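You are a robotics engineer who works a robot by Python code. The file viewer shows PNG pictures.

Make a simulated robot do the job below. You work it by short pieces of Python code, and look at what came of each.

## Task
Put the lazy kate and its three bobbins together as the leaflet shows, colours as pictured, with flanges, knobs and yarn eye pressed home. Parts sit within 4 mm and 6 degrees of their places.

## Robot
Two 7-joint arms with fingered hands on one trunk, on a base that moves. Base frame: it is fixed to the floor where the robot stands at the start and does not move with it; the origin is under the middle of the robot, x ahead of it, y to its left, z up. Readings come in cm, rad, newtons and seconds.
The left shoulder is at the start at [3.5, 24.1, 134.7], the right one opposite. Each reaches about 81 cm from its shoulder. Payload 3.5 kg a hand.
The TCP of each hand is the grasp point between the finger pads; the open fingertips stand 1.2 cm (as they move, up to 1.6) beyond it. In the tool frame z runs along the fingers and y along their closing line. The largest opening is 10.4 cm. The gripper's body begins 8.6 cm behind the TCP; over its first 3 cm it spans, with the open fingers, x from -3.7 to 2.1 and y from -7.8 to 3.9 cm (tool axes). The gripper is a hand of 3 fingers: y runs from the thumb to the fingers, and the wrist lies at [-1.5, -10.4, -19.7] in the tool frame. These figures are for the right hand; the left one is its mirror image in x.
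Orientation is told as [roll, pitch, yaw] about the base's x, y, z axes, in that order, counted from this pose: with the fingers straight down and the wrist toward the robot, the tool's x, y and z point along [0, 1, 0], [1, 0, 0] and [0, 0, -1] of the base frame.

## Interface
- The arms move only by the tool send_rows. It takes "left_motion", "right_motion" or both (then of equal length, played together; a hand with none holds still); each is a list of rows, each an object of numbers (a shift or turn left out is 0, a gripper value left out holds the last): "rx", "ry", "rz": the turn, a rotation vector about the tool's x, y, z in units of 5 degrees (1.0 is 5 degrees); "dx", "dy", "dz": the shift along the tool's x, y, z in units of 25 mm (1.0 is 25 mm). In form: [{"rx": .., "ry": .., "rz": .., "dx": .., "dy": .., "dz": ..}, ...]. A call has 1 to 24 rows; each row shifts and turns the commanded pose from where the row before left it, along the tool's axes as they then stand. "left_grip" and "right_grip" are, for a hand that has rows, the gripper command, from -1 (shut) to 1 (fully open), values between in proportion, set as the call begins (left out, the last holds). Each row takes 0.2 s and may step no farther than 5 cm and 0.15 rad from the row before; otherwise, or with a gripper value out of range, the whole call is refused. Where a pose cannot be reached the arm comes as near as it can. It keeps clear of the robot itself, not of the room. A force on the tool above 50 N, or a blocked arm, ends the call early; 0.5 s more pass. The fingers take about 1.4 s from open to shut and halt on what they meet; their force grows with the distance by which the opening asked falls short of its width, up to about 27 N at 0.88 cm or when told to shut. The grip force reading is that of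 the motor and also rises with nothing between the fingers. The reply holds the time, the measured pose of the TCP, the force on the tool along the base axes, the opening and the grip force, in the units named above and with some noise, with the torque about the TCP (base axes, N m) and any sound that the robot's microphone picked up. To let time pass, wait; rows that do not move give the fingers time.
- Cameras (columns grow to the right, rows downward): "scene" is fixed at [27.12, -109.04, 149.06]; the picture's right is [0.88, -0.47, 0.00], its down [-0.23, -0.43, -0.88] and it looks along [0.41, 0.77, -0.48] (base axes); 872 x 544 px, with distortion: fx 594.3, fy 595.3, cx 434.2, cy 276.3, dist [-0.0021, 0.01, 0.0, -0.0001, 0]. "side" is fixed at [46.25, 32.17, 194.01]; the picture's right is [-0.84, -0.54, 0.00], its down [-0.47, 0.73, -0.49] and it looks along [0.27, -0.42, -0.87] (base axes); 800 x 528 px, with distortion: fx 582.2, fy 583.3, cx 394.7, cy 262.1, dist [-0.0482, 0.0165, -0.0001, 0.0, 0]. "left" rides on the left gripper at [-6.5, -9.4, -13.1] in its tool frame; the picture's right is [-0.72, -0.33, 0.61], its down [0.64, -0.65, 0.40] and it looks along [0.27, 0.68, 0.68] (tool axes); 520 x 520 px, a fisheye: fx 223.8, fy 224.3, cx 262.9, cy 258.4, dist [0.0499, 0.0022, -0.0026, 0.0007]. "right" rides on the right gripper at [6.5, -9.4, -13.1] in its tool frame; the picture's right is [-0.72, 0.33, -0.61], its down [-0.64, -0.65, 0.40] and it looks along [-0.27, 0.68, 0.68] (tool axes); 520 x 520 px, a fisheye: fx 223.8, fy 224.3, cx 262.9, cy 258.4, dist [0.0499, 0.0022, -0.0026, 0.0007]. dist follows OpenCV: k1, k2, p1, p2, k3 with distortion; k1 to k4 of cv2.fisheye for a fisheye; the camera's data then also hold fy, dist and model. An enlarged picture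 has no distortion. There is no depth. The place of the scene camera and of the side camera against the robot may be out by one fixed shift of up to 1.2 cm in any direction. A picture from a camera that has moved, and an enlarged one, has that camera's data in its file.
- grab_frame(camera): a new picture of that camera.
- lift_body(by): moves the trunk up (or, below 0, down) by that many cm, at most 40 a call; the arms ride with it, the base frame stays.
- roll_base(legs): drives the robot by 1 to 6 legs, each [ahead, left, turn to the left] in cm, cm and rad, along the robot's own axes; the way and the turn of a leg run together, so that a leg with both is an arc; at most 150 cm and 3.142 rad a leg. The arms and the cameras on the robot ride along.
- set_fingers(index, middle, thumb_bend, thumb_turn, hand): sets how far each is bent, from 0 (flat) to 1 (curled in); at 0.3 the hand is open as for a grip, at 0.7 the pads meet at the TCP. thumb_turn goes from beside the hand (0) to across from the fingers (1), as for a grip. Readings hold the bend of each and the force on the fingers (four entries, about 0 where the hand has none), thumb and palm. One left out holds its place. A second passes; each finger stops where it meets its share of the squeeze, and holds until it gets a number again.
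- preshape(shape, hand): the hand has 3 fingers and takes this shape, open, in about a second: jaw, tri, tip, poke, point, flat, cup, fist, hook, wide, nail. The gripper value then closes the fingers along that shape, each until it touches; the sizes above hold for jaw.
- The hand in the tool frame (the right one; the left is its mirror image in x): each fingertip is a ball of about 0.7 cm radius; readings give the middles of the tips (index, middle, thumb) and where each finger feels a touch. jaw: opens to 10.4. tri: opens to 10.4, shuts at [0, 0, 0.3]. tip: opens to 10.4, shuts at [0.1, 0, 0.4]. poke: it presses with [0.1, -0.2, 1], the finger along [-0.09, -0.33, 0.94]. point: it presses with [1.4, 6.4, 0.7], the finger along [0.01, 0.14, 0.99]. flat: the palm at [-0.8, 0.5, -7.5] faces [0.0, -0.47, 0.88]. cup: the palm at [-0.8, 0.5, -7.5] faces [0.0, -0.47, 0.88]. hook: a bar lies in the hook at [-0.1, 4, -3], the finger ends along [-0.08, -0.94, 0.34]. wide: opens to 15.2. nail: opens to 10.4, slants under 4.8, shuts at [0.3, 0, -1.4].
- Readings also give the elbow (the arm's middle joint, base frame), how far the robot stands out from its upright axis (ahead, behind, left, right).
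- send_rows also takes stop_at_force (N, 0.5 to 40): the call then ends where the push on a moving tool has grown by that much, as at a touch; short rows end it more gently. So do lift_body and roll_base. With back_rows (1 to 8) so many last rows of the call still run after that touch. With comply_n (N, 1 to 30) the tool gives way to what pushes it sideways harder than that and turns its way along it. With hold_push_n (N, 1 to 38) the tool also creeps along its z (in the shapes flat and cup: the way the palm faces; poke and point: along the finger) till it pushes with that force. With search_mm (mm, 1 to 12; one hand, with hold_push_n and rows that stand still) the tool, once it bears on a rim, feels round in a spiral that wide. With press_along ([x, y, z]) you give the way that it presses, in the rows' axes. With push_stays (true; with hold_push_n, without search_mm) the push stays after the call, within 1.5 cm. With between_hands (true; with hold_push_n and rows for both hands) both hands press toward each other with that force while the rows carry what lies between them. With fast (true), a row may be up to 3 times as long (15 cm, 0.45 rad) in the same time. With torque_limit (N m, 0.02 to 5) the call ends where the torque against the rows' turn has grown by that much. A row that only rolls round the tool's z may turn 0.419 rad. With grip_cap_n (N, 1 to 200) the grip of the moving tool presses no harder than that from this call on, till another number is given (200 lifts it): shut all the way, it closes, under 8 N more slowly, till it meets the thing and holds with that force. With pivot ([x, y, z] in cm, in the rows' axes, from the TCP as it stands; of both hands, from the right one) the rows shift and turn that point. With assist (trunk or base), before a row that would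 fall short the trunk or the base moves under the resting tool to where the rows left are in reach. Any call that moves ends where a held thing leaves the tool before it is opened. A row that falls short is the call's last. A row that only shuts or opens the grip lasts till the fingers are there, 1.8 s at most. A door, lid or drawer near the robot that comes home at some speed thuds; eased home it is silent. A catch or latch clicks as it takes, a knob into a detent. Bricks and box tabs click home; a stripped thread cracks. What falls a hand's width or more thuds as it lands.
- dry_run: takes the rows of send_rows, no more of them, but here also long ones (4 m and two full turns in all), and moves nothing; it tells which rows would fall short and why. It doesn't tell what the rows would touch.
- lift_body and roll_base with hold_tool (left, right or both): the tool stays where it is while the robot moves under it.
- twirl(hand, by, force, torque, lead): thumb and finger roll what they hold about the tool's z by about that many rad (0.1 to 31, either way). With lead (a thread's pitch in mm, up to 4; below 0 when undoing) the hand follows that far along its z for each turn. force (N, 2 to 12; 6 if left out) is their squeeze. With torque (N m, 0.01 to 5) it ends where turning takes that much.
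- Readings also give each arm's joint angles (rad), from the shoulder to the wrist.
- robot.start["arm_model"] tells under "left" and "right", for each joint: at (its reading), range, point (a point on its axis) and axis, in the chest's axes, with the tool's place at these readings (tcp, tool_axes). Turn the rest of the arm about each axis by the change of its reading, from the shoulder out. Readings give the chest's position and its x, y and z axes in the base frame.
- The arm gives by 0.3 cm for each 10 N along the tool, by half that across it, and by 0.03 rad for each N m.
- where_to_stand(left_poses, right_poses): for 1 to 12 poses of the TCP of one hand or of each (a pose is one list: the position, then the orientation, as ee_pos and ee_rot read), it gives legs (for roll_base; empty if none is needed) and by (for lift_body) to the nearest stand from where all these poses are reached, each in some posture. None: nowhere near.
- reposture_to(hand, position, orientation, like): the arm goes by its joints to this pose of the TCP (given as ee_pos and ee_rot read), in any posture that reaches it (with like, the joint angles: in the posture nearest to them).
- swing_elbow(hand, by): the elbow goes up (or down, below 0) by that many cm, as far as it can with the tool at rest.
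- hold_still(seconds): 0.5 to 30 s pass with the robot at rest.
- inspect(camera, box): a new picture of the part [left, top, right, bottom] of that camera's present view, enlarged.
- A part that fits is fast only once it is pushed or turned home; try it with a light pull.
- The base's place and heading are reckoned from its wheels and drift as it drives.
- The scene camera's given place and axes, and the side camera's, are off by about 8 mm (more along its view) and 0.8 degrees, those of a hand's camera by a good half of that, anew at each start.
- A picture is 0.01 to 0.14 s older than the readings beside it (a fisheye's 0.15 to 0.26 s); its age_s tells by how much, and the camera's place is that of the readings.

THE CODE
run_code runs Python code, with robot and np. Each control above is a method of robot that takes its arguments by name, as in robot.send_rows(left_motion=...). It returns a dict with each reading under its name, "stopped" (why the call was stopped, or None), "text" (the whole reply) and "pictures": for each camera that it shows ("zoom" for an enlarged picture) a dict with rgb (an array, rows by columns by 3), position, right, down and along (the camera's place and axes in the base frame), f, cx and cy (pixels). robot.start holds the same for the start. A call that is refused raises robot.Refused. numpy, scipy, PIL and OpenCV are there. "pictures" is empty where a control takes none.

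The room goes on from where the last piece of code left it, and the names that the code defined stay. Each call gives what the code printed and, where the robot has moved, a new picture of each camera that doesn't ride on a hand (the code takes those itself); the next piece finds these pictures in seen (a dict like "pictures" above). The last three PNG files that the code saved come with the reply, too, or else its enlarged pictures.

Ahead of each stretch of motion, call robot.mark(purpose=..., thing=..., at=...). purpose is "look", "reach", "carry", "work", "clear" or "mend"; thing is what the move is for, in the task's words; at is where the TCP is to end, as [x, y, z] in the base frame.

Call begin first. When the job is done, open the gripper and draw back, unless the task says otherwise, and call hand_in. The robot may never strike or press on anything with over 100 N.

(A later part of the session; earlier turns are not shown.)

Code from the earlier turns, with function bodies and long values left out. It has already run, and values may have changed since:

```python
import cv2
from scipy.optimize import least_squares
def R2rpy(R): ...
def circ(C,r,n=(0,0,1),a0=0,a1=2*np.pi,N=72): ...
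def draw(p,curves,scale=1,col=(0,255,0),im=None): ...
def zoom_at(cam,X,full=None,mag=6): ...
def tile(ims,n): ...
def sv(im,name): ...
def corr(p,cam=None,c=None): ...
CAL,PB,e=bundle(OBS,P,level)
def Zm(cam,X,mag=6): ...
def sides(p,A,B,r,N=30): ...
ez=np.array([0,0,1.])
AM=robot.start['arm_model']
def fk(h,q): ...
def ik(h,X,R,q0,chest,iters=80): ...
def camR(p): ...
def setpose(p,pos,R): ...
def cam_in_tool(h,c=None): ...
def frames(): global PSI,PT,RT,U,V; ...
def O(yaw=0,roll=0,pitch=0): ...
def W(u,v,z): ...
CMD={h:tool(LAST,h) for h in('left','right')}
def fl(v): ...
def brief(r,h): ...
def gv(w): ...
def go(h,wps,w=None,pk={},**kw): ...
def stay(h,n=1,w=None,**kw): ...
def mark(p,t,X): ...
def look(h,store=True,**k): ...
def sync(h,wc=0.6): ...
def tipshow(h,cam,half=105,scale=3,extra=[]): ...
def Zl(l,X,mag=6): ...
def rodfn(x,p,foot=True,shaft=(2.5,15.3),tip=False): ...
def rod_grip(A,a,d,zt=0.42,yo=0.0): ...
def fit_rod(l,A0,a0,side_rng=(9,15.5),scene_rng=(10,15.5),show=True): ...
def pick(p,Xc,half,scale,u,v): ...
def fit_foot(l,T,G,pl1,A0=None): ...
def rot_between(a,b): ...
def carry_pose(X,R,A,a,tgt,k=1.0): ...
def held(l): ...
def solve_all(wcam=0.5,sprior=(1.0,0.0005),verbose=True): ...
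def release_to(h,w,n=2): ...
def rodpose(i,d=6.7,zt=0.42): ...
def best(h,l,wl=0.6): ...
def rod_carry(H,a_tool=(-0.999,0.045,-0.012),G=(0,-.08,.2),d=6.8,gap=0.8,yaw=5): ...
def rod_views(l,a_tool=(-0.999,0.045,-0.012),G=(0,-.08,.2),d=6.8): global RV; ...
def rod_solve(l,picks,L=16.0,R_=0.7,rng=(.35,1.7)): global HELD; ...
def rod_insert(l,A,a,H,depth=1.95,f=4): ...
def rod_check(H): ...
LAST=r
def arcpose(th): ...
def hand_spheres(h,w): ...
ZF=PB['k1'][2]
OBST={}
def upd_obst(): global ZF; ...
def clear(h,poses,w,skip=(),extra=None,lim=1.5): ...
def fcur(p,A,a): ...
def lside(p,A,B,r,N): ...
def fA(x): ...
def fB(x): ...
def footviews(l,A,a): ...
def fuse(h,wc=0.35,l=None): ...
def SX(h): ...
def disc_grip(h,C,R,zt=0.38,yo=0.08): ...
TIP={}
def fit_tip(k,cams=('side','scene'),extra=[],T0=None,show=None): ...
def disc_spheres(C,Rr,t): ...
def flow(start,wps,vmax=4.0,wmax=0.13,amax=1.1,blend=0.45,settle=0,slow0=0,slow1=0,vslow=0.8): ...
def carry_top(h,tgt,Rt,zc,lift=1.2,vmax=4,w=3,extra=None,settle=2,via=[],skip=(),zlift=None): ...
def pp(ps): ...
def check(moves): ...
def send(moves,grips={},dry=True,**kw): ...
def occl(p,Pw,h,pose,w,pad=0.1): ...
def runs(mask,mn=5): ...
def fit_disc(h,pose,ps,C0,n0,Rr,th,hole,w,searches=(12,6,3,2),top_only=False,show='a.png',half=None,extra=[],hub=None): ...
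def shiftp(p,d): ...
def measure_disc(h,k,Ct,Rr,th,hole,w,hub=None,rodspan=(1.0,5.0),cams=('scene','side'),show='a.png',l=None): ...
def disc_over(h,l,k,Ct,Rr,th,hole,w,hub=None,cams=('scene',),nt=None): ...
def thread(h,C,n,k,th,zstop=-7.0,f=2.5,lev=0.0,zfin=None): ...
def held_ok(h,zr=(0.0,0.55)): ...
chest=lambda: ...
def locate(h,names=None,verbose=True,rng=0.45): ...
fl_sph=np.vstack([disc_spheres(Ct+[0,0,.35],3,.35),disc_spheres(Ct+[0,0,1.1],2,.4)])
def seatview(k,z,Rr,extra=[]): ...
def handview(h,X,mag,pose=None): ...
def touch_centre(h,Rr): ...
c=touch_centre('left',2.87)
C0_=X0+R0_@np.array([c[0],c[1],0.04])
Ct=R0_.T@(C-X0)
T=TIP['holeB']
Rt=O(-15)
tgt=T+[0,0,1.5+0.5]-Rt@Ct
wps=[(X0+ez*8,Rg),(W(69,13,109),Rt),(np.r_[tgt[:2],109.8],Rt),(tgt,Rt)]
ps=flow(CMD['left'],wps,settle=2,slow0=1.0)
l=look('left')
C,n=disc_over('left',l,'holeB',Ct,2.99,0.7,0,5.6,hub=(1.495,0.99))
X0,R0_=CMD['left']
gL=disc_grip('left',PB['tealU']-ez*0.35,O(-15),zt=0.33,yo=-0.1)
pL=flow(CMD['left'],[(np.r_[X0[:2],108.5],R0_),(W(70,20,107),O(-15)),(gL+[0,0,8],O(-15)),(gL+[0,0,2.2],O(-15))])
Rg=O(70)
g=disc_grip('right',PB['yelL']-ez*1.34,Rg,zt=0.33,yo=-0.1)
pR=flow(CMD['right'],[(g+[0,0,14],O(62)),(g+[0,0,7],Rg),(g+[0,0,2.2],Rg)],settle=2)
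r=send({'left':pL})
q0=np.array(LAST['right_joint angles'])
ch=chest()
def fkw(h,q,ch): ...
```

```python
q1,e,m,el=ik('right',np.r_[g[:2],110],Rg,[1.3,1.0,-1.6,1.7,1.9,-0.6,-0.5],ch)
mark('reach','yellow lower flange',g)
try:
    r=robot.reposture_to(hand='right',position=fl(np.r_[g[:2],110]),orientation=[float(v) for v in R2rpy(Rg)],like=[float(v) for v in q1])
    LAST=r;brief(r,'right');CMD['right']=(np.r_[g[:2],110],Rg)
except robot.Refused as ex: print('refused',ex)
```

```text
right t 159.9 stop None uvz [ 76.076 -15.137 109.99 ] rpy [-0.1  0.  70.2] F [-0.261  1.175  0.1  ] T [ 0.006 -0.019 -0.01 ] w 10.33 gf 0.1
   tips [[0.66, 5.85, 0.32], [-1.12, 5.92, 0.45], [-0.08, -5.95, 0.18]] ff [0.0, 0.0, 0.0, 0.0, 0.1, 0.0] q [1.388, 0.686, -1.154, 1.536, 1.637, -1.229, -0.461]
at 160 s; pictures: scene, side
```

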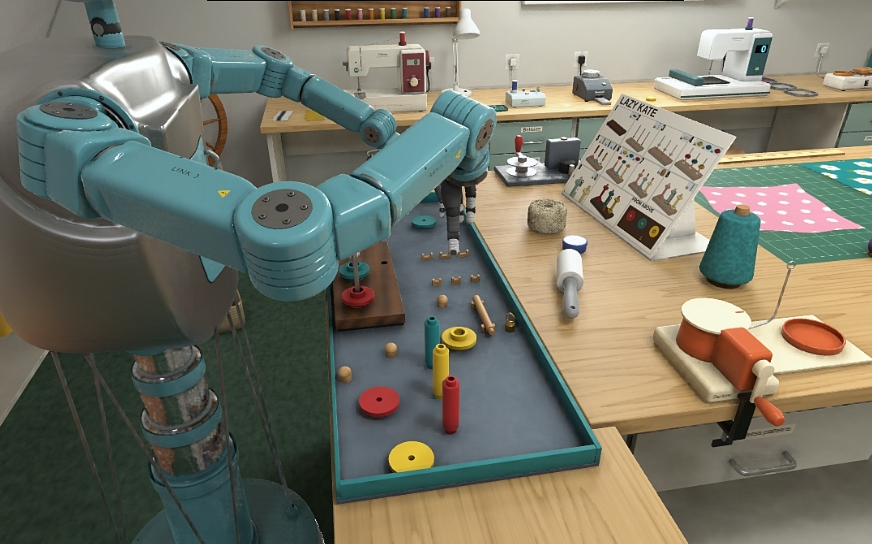

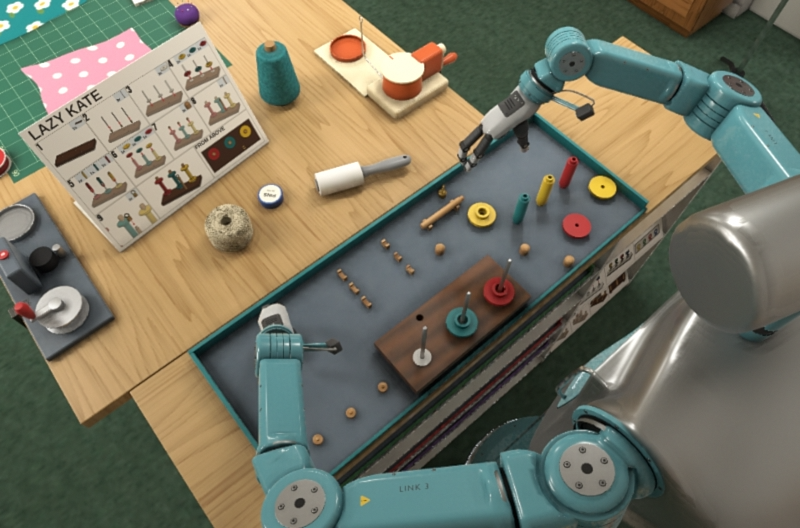

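```python
l=look('right',store=False)
fuse('right')
ps=flow(CMD['right'],[(g+[0,0,2.2],Rg)],settle=2);clear('right',ps,7.2)
r=send({'right':ps},{'right':gv(7.2)})
l=look('right')
f=l['full'] if l else corr(robot.grab_frame(camera='right')['pictures']['right'],'right')
sv(tile([tipshow('right','scene',200,1.3),tipshow('right','side',200,1.3),f['rgb']],3),'a.png')
```

```text
right located ['holeP', 'redU', 'tealU', 'yelC', 'tealC'] [0.004 0.005 0.003 0.003 0.008] shift [-0.176 -0.035  0.078] rot [-0.003  0.001 -0.004]
 cam-based TCP [ 75.981 -15.087 110.064]  minus reading [-0.095  0.05   0.074] [-2.7 -2.4 -1.2]  minus given [-0.121 -0.129  0.081] [-3.5 -2.9  0.2]  minus CMD [-0.13   0.013  0.064] [-3.4 -4.3  2.1]
clearance right {}
   off [-0.147 -0.145 -0.002] [ 1.2 -2.6  1.3]
right t 162.1 stop None uvz [ 75.963 -15.245  92.45 ] rpy [-0.1 -0.1 70.1] F [-0.507 -0.053  0.1  ] T [ 0.    0.   -0.03] w 7.21 gf 0.0
   tips [[0.58, 4.28, 0.39], [-1.1, 4.33, 0.4], [-0.01, -4.34, 0.28]] ff [0.1, 0.1, 0.0, 0.1, 0.1, 0.0] q [1.093, 0.628, -1.248, 1.365, 1.545, -0.929, -0.691]
   >> left_mean force: [-0.31, -0.04, -0.07]
   >> right_mean force: [0.37, -0.05, -0.53]
   >> right joints allow a turn about the tool's z of: [3.316, -1.047]
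right located ['holeP', 'tealU', 'tealC'] [0.001 0.001 0.   ] shift [-0.075  0.055  0.04 ] rot [0.    0.001 0.001]
 cam-based TCP [ 75.873 -15.126  92.459]  minus reading [-0.089  0.119  0.009] [ 0.4  1.6 -1.2]  minus given [-0.075  0.033  0.05 ] [ 0.9 -0.5 -1. ]  minus CMD [-0.237 -0.026  0.006] [ 1.6 -0.9  0.1]
at 162 s; pictures: scene, side, a.png
```

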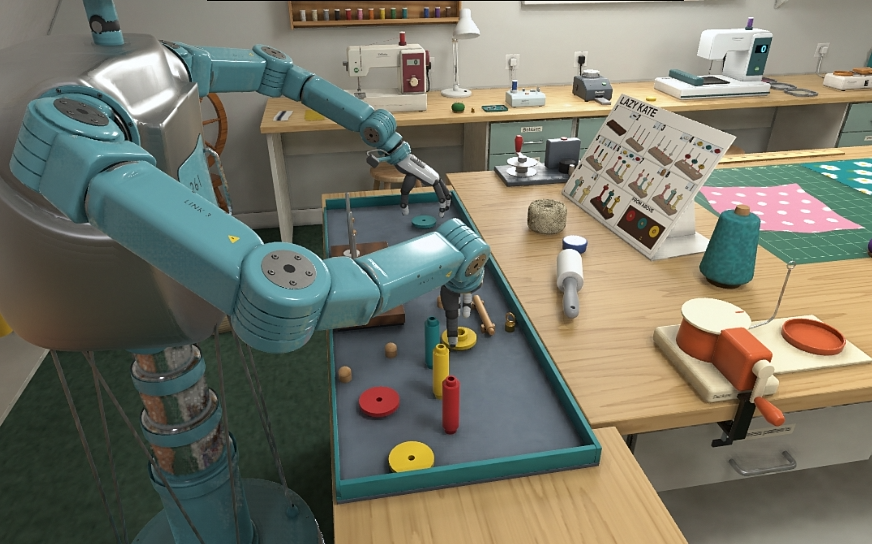

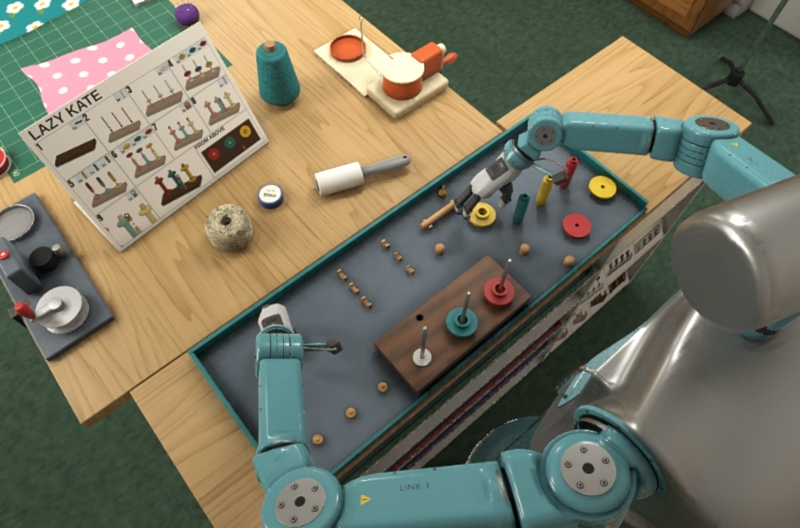

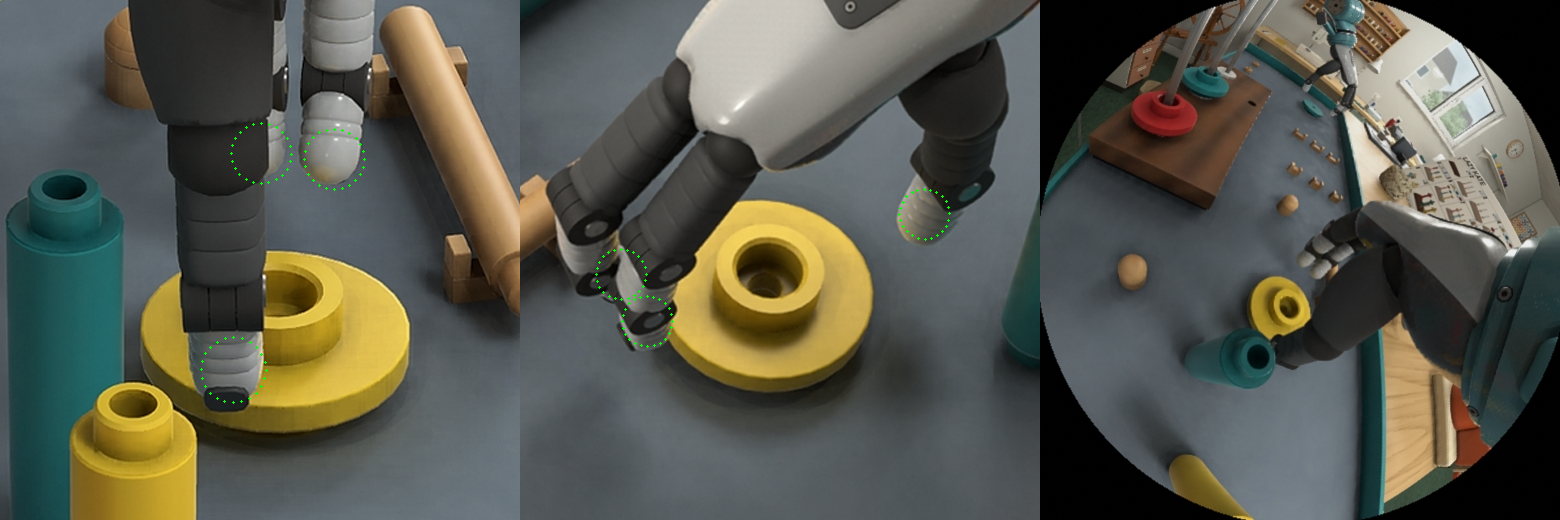

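```python
def close(h,cap):
    r=stay(h,1,w=0,grip_cap_n=cap)
    if r[h+'_finger forces'][4]<0.55*cap: r=stay(h,2)
    return r
fuse('right',l=l)
r=go('right',[(g,Rg)],pk=dict(vmax=1.5))
r=close('right',9);held_ok('right')
for k in('yelL','yelLhub'): OBST.pop(k)
X0,R0_=fuse('right');c=touch_centre('right',2.87);print(c)
C0_=X0+R0_@np.array([c[0],c[1],0.0])
C,n=fit_disc('right',(X0,R0_),[handview('right',C0_,4.2),Zm('scene',C0_),Zm('side',C0_)],C0_,ez,2.99,0.7,0,5.6,hub=(1.495,0.99),searches=(20,10,5,3),show='b.png')
Ct=R0_.T@(C-X0)
for yaw in(20,45,70):
    print(yaw,[(lambda o:(o[0].round(2),round(o[1],2),(RT.T@o[3]).round(0)))(ik('right',np.r_[TIP['holeA'][:2],z],O(yaw),LAST['right_joint angles'],chest())) for z in(117,99)])
```

```text
off [ 0.111 -0.033  0.098] [ 1.9 -0.7  1.3]
right t 163.3 stop None uvz [ 76.221 -15.133  90.35 ] rpy [ 0.  -0.1 70.1] F [ 0.083 -0.603  0.7  ] T [0.041 0.002 0.02 ] w 7.21 gf 0.1
   tips [[0.58, 4.28, 0.39], [-1.1, 4.33, 0.4], [-0.01, -4.34, 0.28]] ff [0.0, 0.0, 0.0, 0.0, 0.0, 0.0] q [1.059, 0.593, -1.246, 1.295, 1.546, -0.902, -0.747]
   >> right joints allow a turn about the tool's z of: [3.142, -0.873]
   off [ 0.114 -0.043  0.118] [ 1.2 -2.6  1.3]
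right t 164.6 stop None uvz [ 76.224 -15.143  90.37 ] rpy [-0.1 -0.1 70.1] F [-0.465  0.484  0.2  ] T [ 0.006 -0.019  0.03 ] w 5.51 gf 8.9
   tips [[0.57, 3.34, 0.39], [-1.01, 3.44, 0.3], [0.04, -3.69, 0.27]] ff [0.7, 1.1, 0.1, 0.1, 1.8, 0.1] q [1.059, 0.595, -1.246, 1.297, 1.546, -0.902, -0.747]
   >> left_mean force: [0.04, 0.01, -0.1]
   >> right_mean force: [-0.12, 0.29, -0.21]
   >> right_touch: [[0.51, 2.74, 0.41], [-0.84, 2.79, 0.42], [0.1, -2.96, 0.38]]
   >> right joints allow a turn about the tool's z of: [3.142, -0.873]
   off [ 0.114 -0.043  0.108] [ 1.2 -2.6  1.3]
right t 165.2 stop None uvz [ 76.224 -15.143  90.36 ] rpy [-0.1 -0.1 70.1] F [0.507 0.053 0.1  ] T [0.026 0.018 0.03 ] w 5.21 gf 9.1
   tips [[0.55, 3.17, 0.42], [-1.09, 3.32, 0.4], [0.16, -3.46, 0.34]] ff [5.3, 3.1, 0.0, 0.0, 8.6, 0.0] q [1.059, 0.593, -1.246, 1.297, 1.546, -0.902, -0.747]
   >> left_mean force: [0.16, -0.33, 0.04]
   >> right_mean force: [-0.05, 0.03, 0.15]
   >> right_touch: [[0.6, 2.69, 0.41], [-0.92, 2.83, 0.36], [0.27, -3.01, 0.34]]
   >> right joints allow a turn about the tool's z of: [3.142, -0.873]
[-0.243 -0.067]
disc top [ 76.326 -15.211  90.295] normal [-0.02   0.012  1.   ] (0.59, 313, 0.57) in tool [-0.196 -0.044 -0.054] [ 0.022  0.005 -1.   ]
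20 [(array([ 2.02, -0.23, -1.61,  1.64,  1.28, -1.4 ,  1.59]), np.float64(0.0), array([ 55., -16., 140.])), (array([ 1.29, -0.22, -1.64,  1.61,  0.59, -1.54,  1.49]), np.float64(0.0), array([ 55., -16., 119.]))]
45 [(array([ 1.88, -0.1 , -1.53,  1.7 ,  1.24, -1.24,  1.12]), np.float64(0.0), array([ 57., -20., 136.])), (array([ 1.22, -0.09, -1.55,  1.67,  0.63, -1.3 ,  1.  ]), np.float64(0.0), array([ 56., -20., 117.]))]
70 [(array([ 1.76, -0.04, -1.44,  1.64,  1.39, -1.12,  0.52]), np.float64(0.0), array([ 58., -22., 133.])), (array([ 1.2 , -0.03, -1.47,  1.61,  0.89, -1.09,  0.41]), np.float64(0.0), array([ 56., -22., 117.]))]
at 165 s; pictures: scene, side, b.png
```

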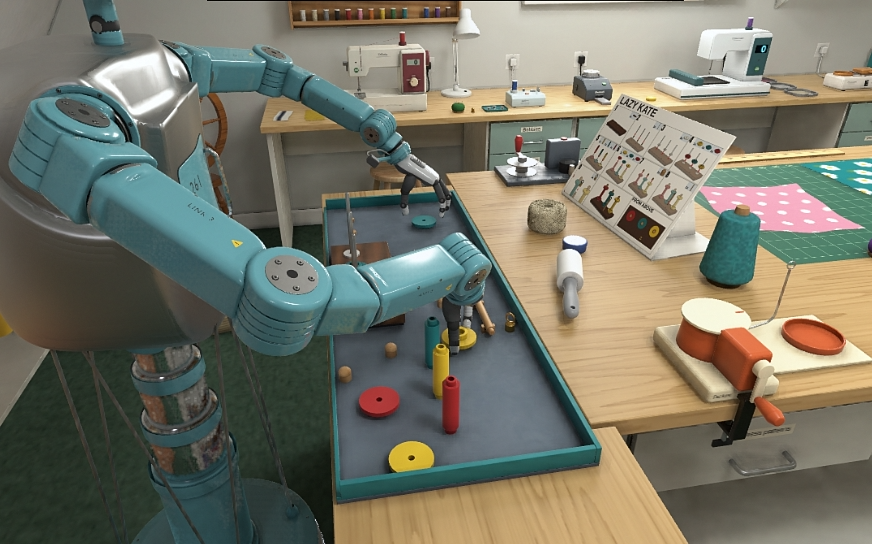

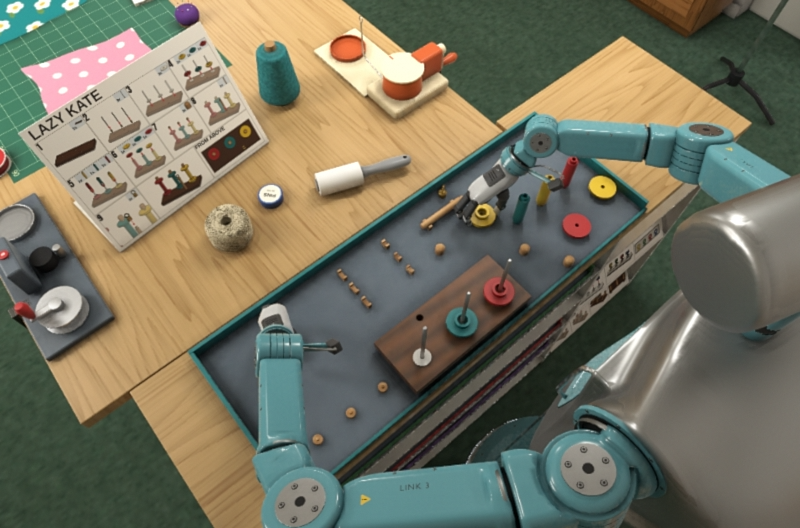

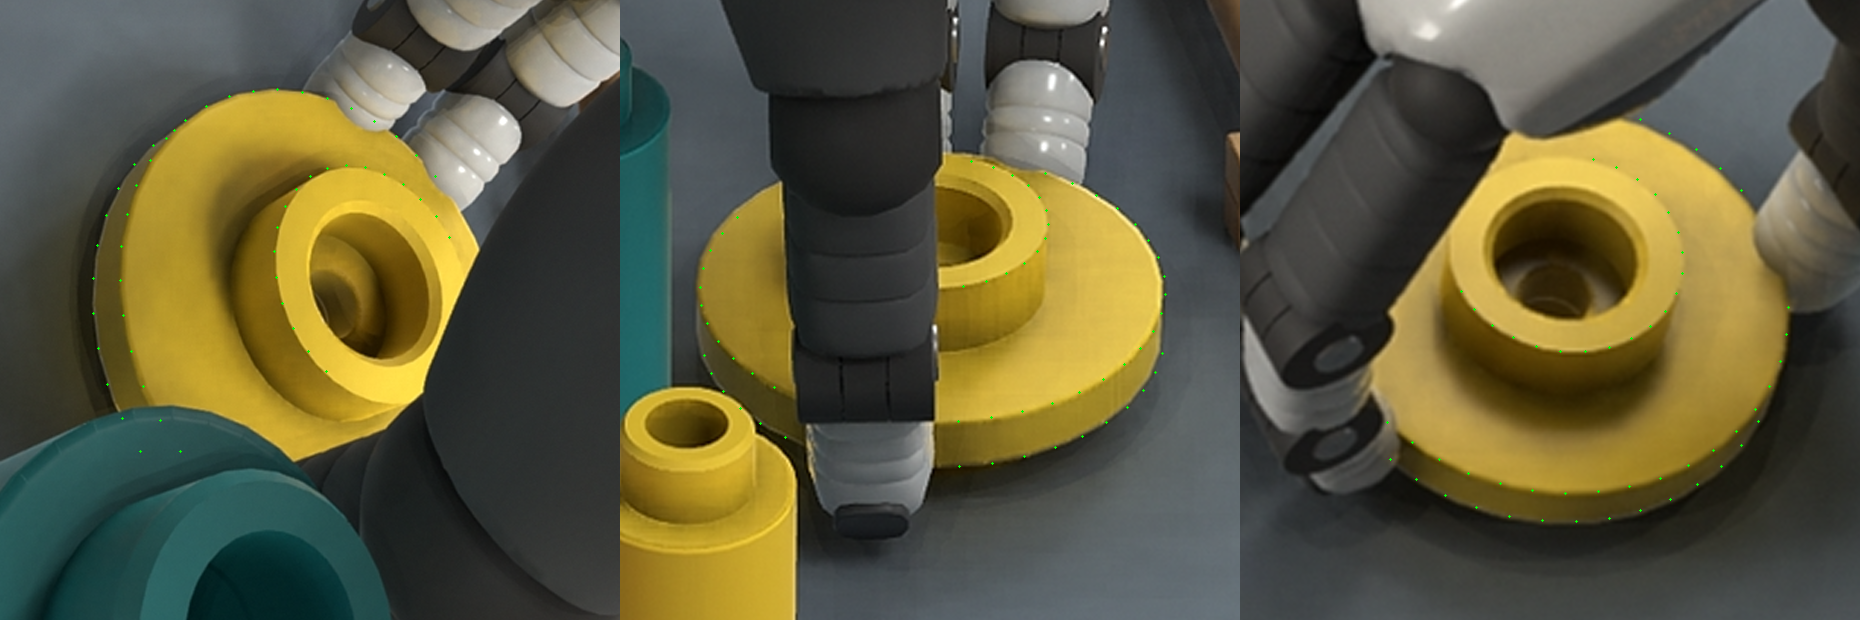

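```python
import inspect as _i
h='right'
X0,R0=CMD[h]; print(RT.T@X0)
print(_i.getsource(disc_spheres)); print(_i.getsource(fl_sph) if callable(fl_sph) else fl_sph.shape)
Rt=O(45)
Xh=TIP['holeA']+ez*2.0-Rt@Ct
print(RT.T@Xh)
p0=RT.T@X0
wps=[(W(p0[0]-0.3,p0[1]+0.3,100),R0),(W(72,-8,110.3),O(62)),(W(62,12,110.3),O(48)),(Xh+ez*1.2,Rt),(Xh,Rt)]
ps=flow(CMD[h],wps,vmax=4.0,settle=2,slow0=1.5,slow1=1.0)
print(len(ps)); print(check({h:ps}))
ex=disc_spheres(Ct,2.99,1.5) if False else None
for p in ps: print((RT.T@p[0]).round(1),end=' ')
print(RT.T@CMD['left'][0])
```

```text
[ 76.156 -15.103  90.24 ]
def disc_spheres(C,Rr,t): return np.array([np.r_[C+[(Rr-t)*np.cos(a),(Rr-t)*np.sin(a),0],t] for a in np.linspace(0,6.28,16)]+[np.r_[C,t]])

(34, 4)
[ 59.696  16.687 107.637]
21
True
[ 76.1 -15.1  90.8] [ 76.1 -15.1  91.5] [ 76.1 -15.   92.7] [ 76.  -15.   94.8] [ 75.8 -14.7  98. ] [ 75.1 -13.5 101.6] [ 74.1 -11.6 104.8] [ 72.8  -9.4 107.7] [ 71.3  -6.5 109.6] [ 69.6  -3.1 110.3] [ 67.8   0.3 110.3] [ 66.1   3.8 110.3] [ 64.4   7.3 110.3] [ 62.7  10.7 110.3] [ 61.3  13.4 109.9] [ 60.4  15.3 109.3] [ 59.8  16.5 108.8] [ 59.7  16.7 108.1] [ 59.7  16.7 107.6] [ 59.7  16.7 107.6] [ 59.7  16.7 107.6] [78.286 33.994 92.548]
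at 165 s; pictures: scene, side
```

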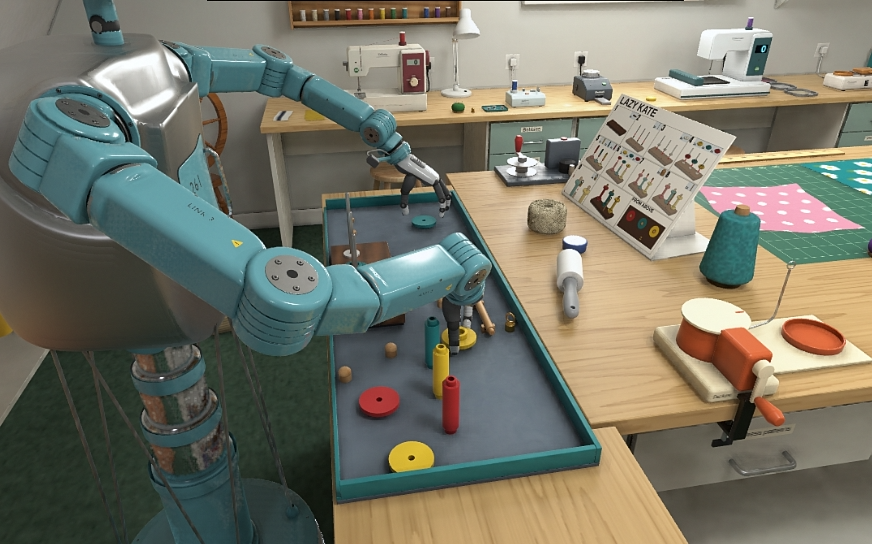

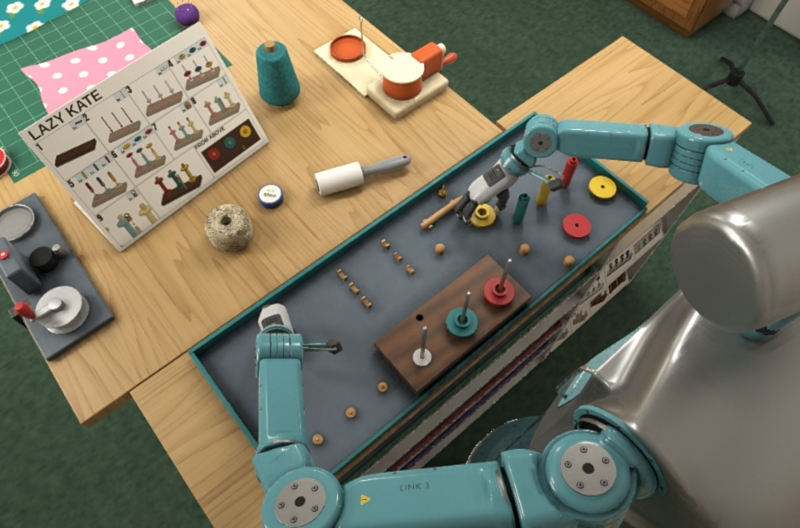

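```python
clear(h,ps,6.0,extra=fl_sph)
mark('carry','yellow lower flange',Xh)
r=send({h:ps}); print(r['stopped']); print(LAST[h+'_touch'])
held_ok(h)
l=look(h)
C,n=disc_over(h,l,'holeA',Ct,2.99,0.7,0,5.6,hub=(1.495,0.99),cams=('scene','side'))
```

```text
clearance right {'rodA': (0.46, 18, [0.3, -0.1, 1.1]), 'floor': (0.22, 0, [1.4, -1.3, 1.1])}
   off [ 0.442 -0.035 -0.057] [4.2 2.8 2.6]
right t 169.5 stop None uvz [ 60.139  16.652 107.58 ] rpy [ 0.3 -0.1 45.2] F [ 0.346 -0.102 -0.7  ] T [ 0.016  0.015 -0.01 ] w 5.21 gf 9.3
   tips [[0.55, 3.17, 0.42], [-1.13, 3.25, 0.39], [0.16, -3.46, 0.34]] ff [5.1, 3.1, 0.0, 0.0, 8.3, 0.0] q [1.545, -0.103, -1.536, 1.723, 0.918, -1.302, 1.094]
   >> left_mean force: [0.05, 0.05, 0.09]
   >> right_mean force: [-0.08, 0.05, -0.11]
   >> right_touch: [[0.63, 2.74, 0.39], [-0.85, 2.8, 0.39], [0.19, -2.99, 0.31]]
   >> right joints allow a turn about the tool's z of: [0.873, -1.745]
None
[[0.63, 2.74, 0.39], [-0.85, 2.8, 0.39], [0.19, -2.99, 0.31]]
right located ['holeP', 'tealU'] [0. 0.] shift [-0.058 -0.085  0.029] rot [-0.001  0.     0.   ]
 cam-based TCP [ 59.993  16.764 107.695]  minus reading [-0.146  0.112  0.115] [ 0.5  1.1 -2.2]  minus given [-0.028 -0.107  0.029] [-0.3 -0.1 -0.5]  minus CMD [0.296 0.077 0.058] [4.8 3.9 0.4]
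disc top [ 60.111  16.596 107.706] normal [-0.016  0.002  1.   ] (0.36, 224, 0.81) in tool [-0.202 -0.035 -0.012] [ 0.019 -0.01  -1.   ]
top-tip [0.307 0.08  2.015]
at 170 s; pictures: scene, side, a.png
```

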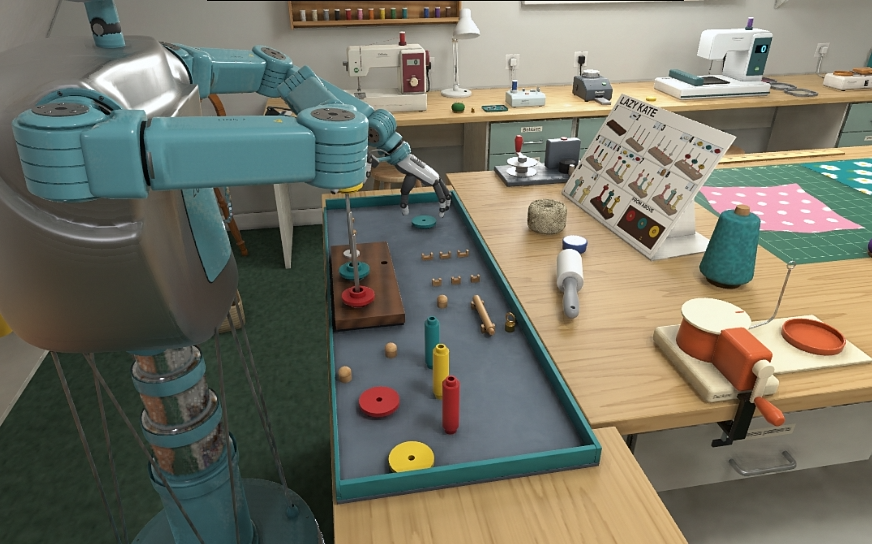

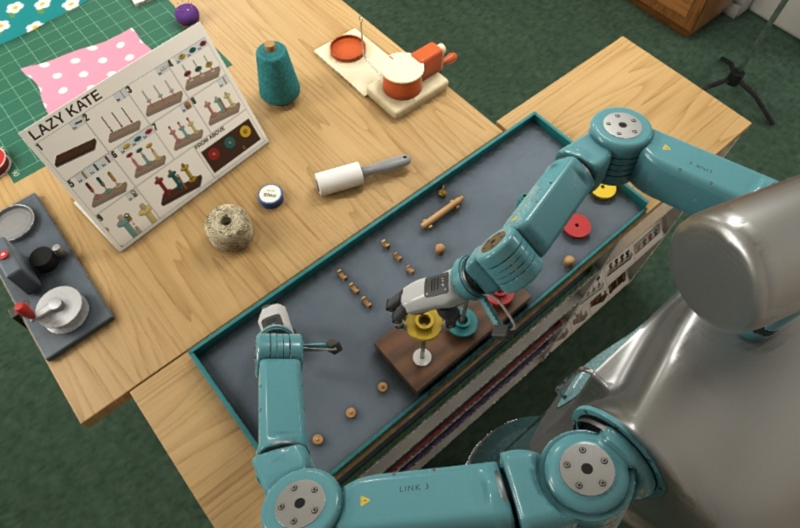

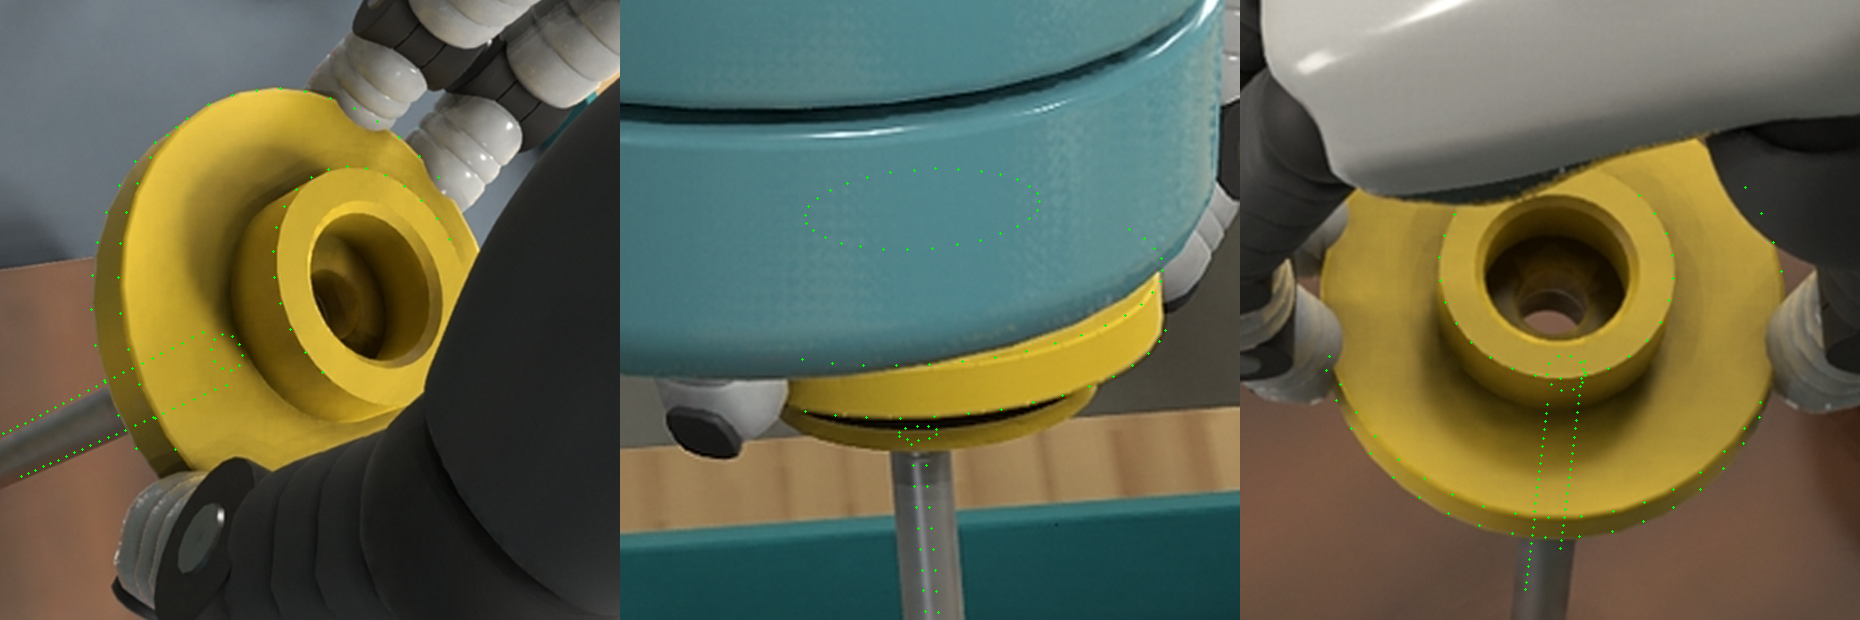

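```python
mark('carry','yellow lower flange',TIP['holeA']-ez*7.1)
r=thread('right',C,n,'holeA',1.5,zstop=-7.1); print(r['stopped'])
```

```text
off [-0.012 -0.054 -0.001] [-9.7  1.1  1.2]
right t 174.3 stop None uvz [59.683 16.636 98.59 ] rpy [-0.   0.4 45.1] F [ 0.751 -0.394  0.   ] T [-0.003  0.01   0.   ] w 5.12 gf 9.0
   tips [[0.55, 3.17, 0.42], [-1.07, 3.23, 0.48], [0.16, -3.46, 0.34]] ff [5.4, 3.7, 0.1, 0.1, 8.2, 0.1] q [1.299, -0.099, -1.616, 1.667, 0.681, -1.251, 1.066]
   >> right_touch: [[0.52, 2.77, 0.37], [-0.84, 2.84, 0.39], [0.07, -3.04, 0.28]]
   >> right joints allow a turn about the tool's z of: [0.873, -1.745]
None
at 174 s; pictures: scene, side
```

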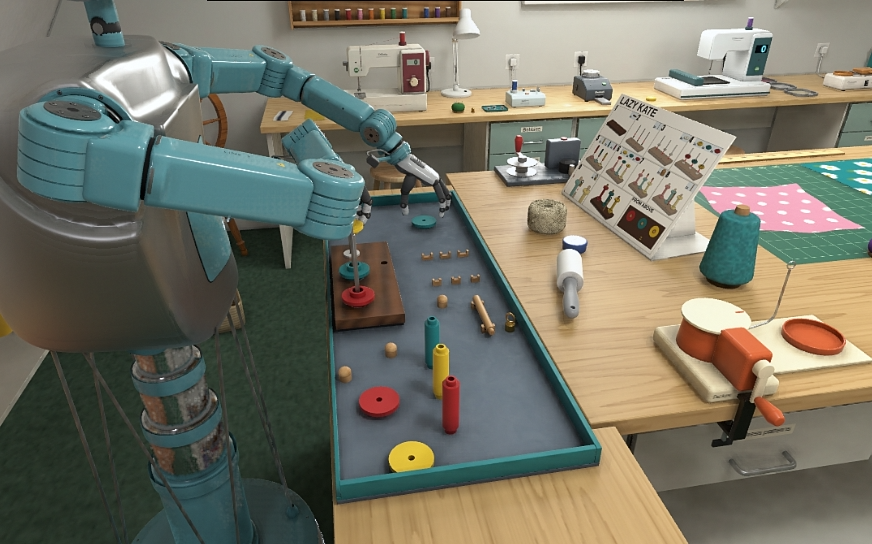

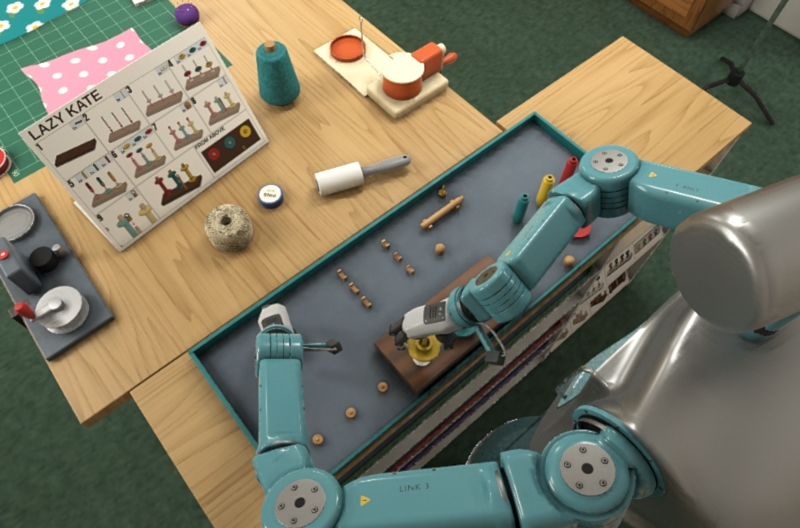

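```python
q0=LAST['right_joint angles'];ch=chest()
print(np.array(AM['right']['range']).round(2).tolist())
for nm,X in [('tealC g',PB['tealC']-ez*2),('redC g',PB['redC']-ez*2),('tealC up',PB['tealC']+ez*10),('redC up',PB['redC']+ez*10),('A hi',TIP['holeA']+ez*9),('B hi',TIP['holeB']+ez*9),('C hi',TIP['holeC']+ez*9),('A lo',TIP['holeA']-ez*4.5),('B lo',TIP['holeB']-ez*4.5),('C lo',TIP['holeC']-ez*4.5)]:
    s=nm.ljust(9)
    for yaw in (15,30,45,60,75):
        q,e,m,el=ik('right',X,O(yaw),q0,ch)
        s+=' | %d: e%.1f m%.2f'%(yaw,e,m)
    print(s)
```

```text
[[-1.15, 2.97], [-0.4, 2.57], [-2.57, 2.57], [0.03, 2.51], [-2.86, 2.86], [-2.01, 2.01], [-3.0, 3.0]]
tealC g   | 15: e0.0 m0.46 | 30: e0.0 m0.52 | 45: e0.0 m0.61 | 60: e0.0 m0.73 | 75: e0.0 m0.86
redC g    | 15: e0.0 m0.59 | 30: e0.0 m0.69 | 45: e0.0 m0.82 | 60: e0.0 m0.95 | 75: e0.0 m0.78
tealC up  | 15: e0.0 m0.36 | 30: e0.0 m0.42 | 45: e0.0 m0.52 | 60: e0.0 m0.63 | 75: e0.0 m0.76
redC up   | 15: e0.0 m0.49 | 30: e0.0 m0.60 | 45: e0.0 m0.72 | 60: e0.0 m0.80 | 75: e0.0 m0.63
A hi      | 15: e0.0 m0.14 | 30: e0.0 m0.23 | 45: e0.0 m0.31 | 60: e0.0 m0.35 | 75: e0.0 m0.37
B hi      | 15: e0.0 m0.46 | 30: e0.0 m0.45 | 45: e0.0 m0.46 | 60: e0.0 m0.50 | 75: e0.0 m0.57
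C hi      | 15: e0.0 m0.20 | 30: e0.0 m0.19 | 45: e0.0 m0.22 | 60: e0.0 m0.28 | 75: e0.0 m0.37
A lo      | 15: e0.0 m0.14 | 30: e0.0 m0.23 | 45: e0.0 m0.31 | 60: e0.0 m0.36 | 75: e0.0 m0.38
B lo      | 15: e0.0 m0.45 | 30: e0.0 m0.47 | 45: e0.0 m0.47 | 60: e0.0 m0.51 | 75: e0.0 m0.59
C lo      | 15: e0.0 m0.22 | 30: e0.0 m0.21 | 45: e0.0 m0.24 | 60: e0.0 m0.30 | 75: e0.0 m0.39
at 174 s; pictures: none, as the robot has not moved
```

```python
h='right'
fuse(h)
X0,R0=CMD[h]
OBST['flA']=('holeA',3,0,1.9)
Rc_=O(50)
def core_grip(k,R,depth=2.0): return PB[k]-ez*depth-R@np.array([-0.2,0.0,0.0])
Xg=core_grip('tealC',Rc_)
p0=RT.T@X0;pg=RT.T@Xg
wps=[(W(p0[0],p0[1],109.5),R0),(W(65,0,110),O(48)),(W(pg[0],pg[1],105.5),Rc_),(Xg,Rc_)]
ps=flow(CMD[h],wps,vmax=4.2,settle=2,slow1=1.5,blend=0.3)
print(len(ps),check({h:ps}))
clear(h,ps,4.8)
for p in ps: print((RT.T@p[0]).round(1),end=' ')
```

```text
24 True
clearance right {'tealC': (1.16, 23, [0.0, -3.2, 0.3]), 'rodA': (0.78, 0, [-0.7, 1.6, -8.6])}
[59.7 16.7 99.2] [ 59.7  16.7 100.8] [ 59.7  16.7 103.5] [ 59.7  16.7 106.5] [ 59.9  16.  108.5] [ 60.4  14.4 109.5] [ 61.3  11.6 109.7] [ 62.5   7.8 109.8] [ 63.7   3.9 109.9] [ 64.9  -0.  109.7] [ 66.1  -4.  109.1] [ 67.1  -7.9 108.3] [ 68.2 -11.8 107.4] [ 69.1 -15.4 106.6] [ 69.9 -18.2 106. ] [ 70.3 -19.9 104.9] [ 70.5 -20.6 102.8] [ 70.5 -20.6 100.2] [ 70.5 -20.6  98.4] [ 70.5 -20.6  97.4] [ 70.5 -20.6  96.6] [ 70.5 -20.6  96.2] [ 70.5 -20.6  96.2] [ 70.5 -20.6  96.2]
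at 174 s; pictures: scene, side
```

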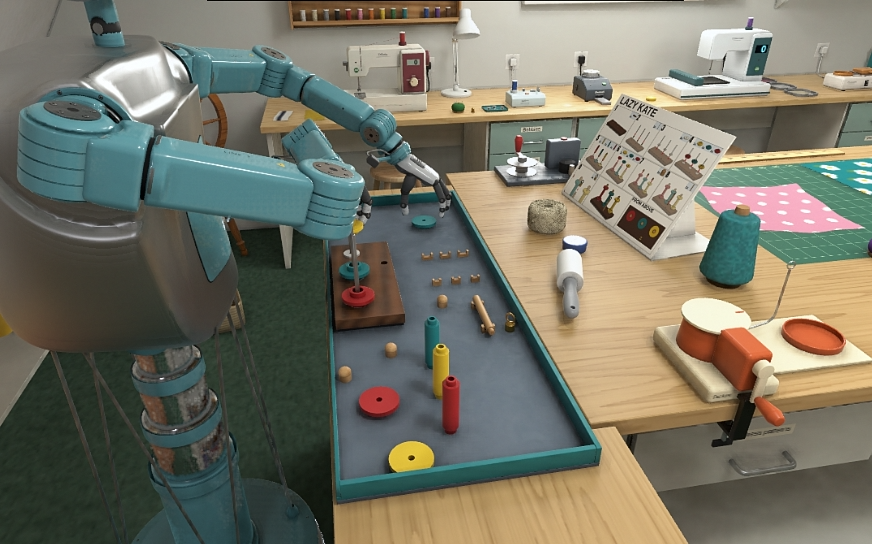

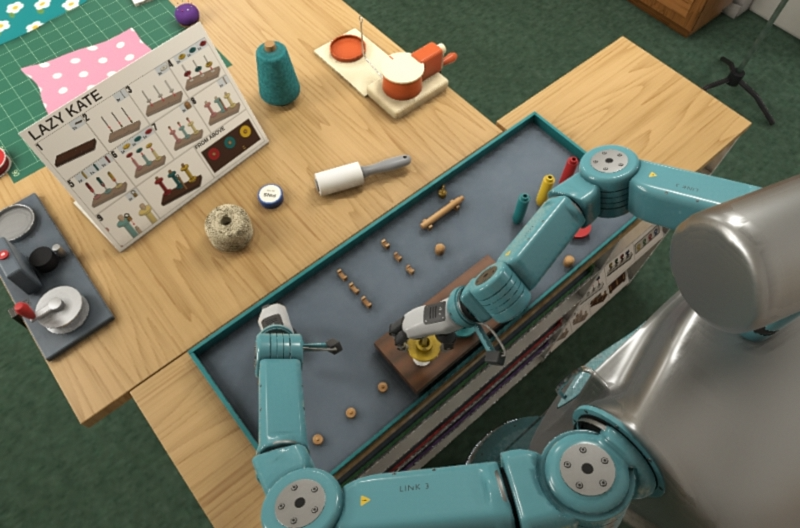

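```python
mark('clear','yellow lower flange',X0)
r=stay(h,1,w=7.2)
mark('reach','teal core',Xg)
r=send({h:ps},{h:gv(5.2)}); print(r['stopped'])
l=look(h)
ims=seatview('holeA',1.9,2.99,[circ(PB['holeA']+ez*2.89,1.495,N=20)])
def corecurves(p,T,a=ez):
    return sides(p,T-a*8.5,T-a*.9,1.19,16)+[circ(T,.72,a,N=16),circ(T-a*.86,1.19,a,N=20)]
pz=Zl(l,PB['tealC']-ez*3,2.5)
sv(np.hstack([cv2.resize(i,(520,520)) for i in ims]+[cv2.resize(draw(pz,corecurves(pz,PB['tealC']),1),(520,520))]),'a.png')
```

```text
off [ 0.021 -0.04   0.054] [-1.1 -2.8  0.4]
right t 175.5 stop None uvz [59.683 16.636 98.62 ] rpy [-0.   0.2 45.1] F [-0.167 -0.471 -0.6  ] T [-0.041 -0.002  0.02 ] w 7.45 gf 0.1
   tips [[0.58, 4.32, 0.45], [-1.13, 4.35, 0.42], [-0.03, -4.32, 0.3]] ff [0.1, 0.0, 0.1, 0.0, 0.1, 0.0] q [1.299, -0.099, -1.616, 1.669, 0.681, -1.251, 1.066]
   >> left_mean force: [-0.03, -0.14, -0.09]
   >> right_mean force: [0.0, -0.07, 0.26]
   >> right joints allow a turn about the tool's z of: [0.873, -1.745]
   off [-0.262 -0.088  0.055] [ 3.8 -3.2 -1.6]
right t 180.6 stop None uvz [ 70.226 -20.667  96.21 ] rpy [ 0.  -0.3 49.9] F [ 0.113 -0.698 -0.3  ] T [ 0.013 -0.007  0.   ] w 5.25 gf 0.0
   tips [[0.61, 3.37, 0.48], [-1.12, 3.3, 0.33], [0.04, -3.37, 0.33]] ff [0.1, 0.1, 0.1, 0.0, 0.1, 0.0] q [1.169, 0.993, -1.405, 1.878, 1.246, -0.777, 0.016]
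   >> left_mean force: [0.29, -0.1, 0.26]
   >> right_mean force: [0.09, -0.17, 0.05]
   >> right joints allow a turn about the tool's z of: [2.793, -2.967]
None
right located ['holeP', 'redU', 'tealU', 'redC', 'yelC'] [0.002 0.004 0.    0.006 0.012] shift [-0.13   0.119  0.03 ] rot [-0.001  0.002  0.   ]
 cam-based TCP [ 70.16  -20.577  96.198]  minus reading [-0.066  0.09  -0.012] [-1.2 -1.3 -0.8]  minus given [-0.133  0.05   0.046] [-0.5 -1.6 -1.8]  minus CMD [-0.328  0.002  0.043] [ 2.7 -4.6 -2.4]
at 181 s; pictures: scene, side, a.png
```

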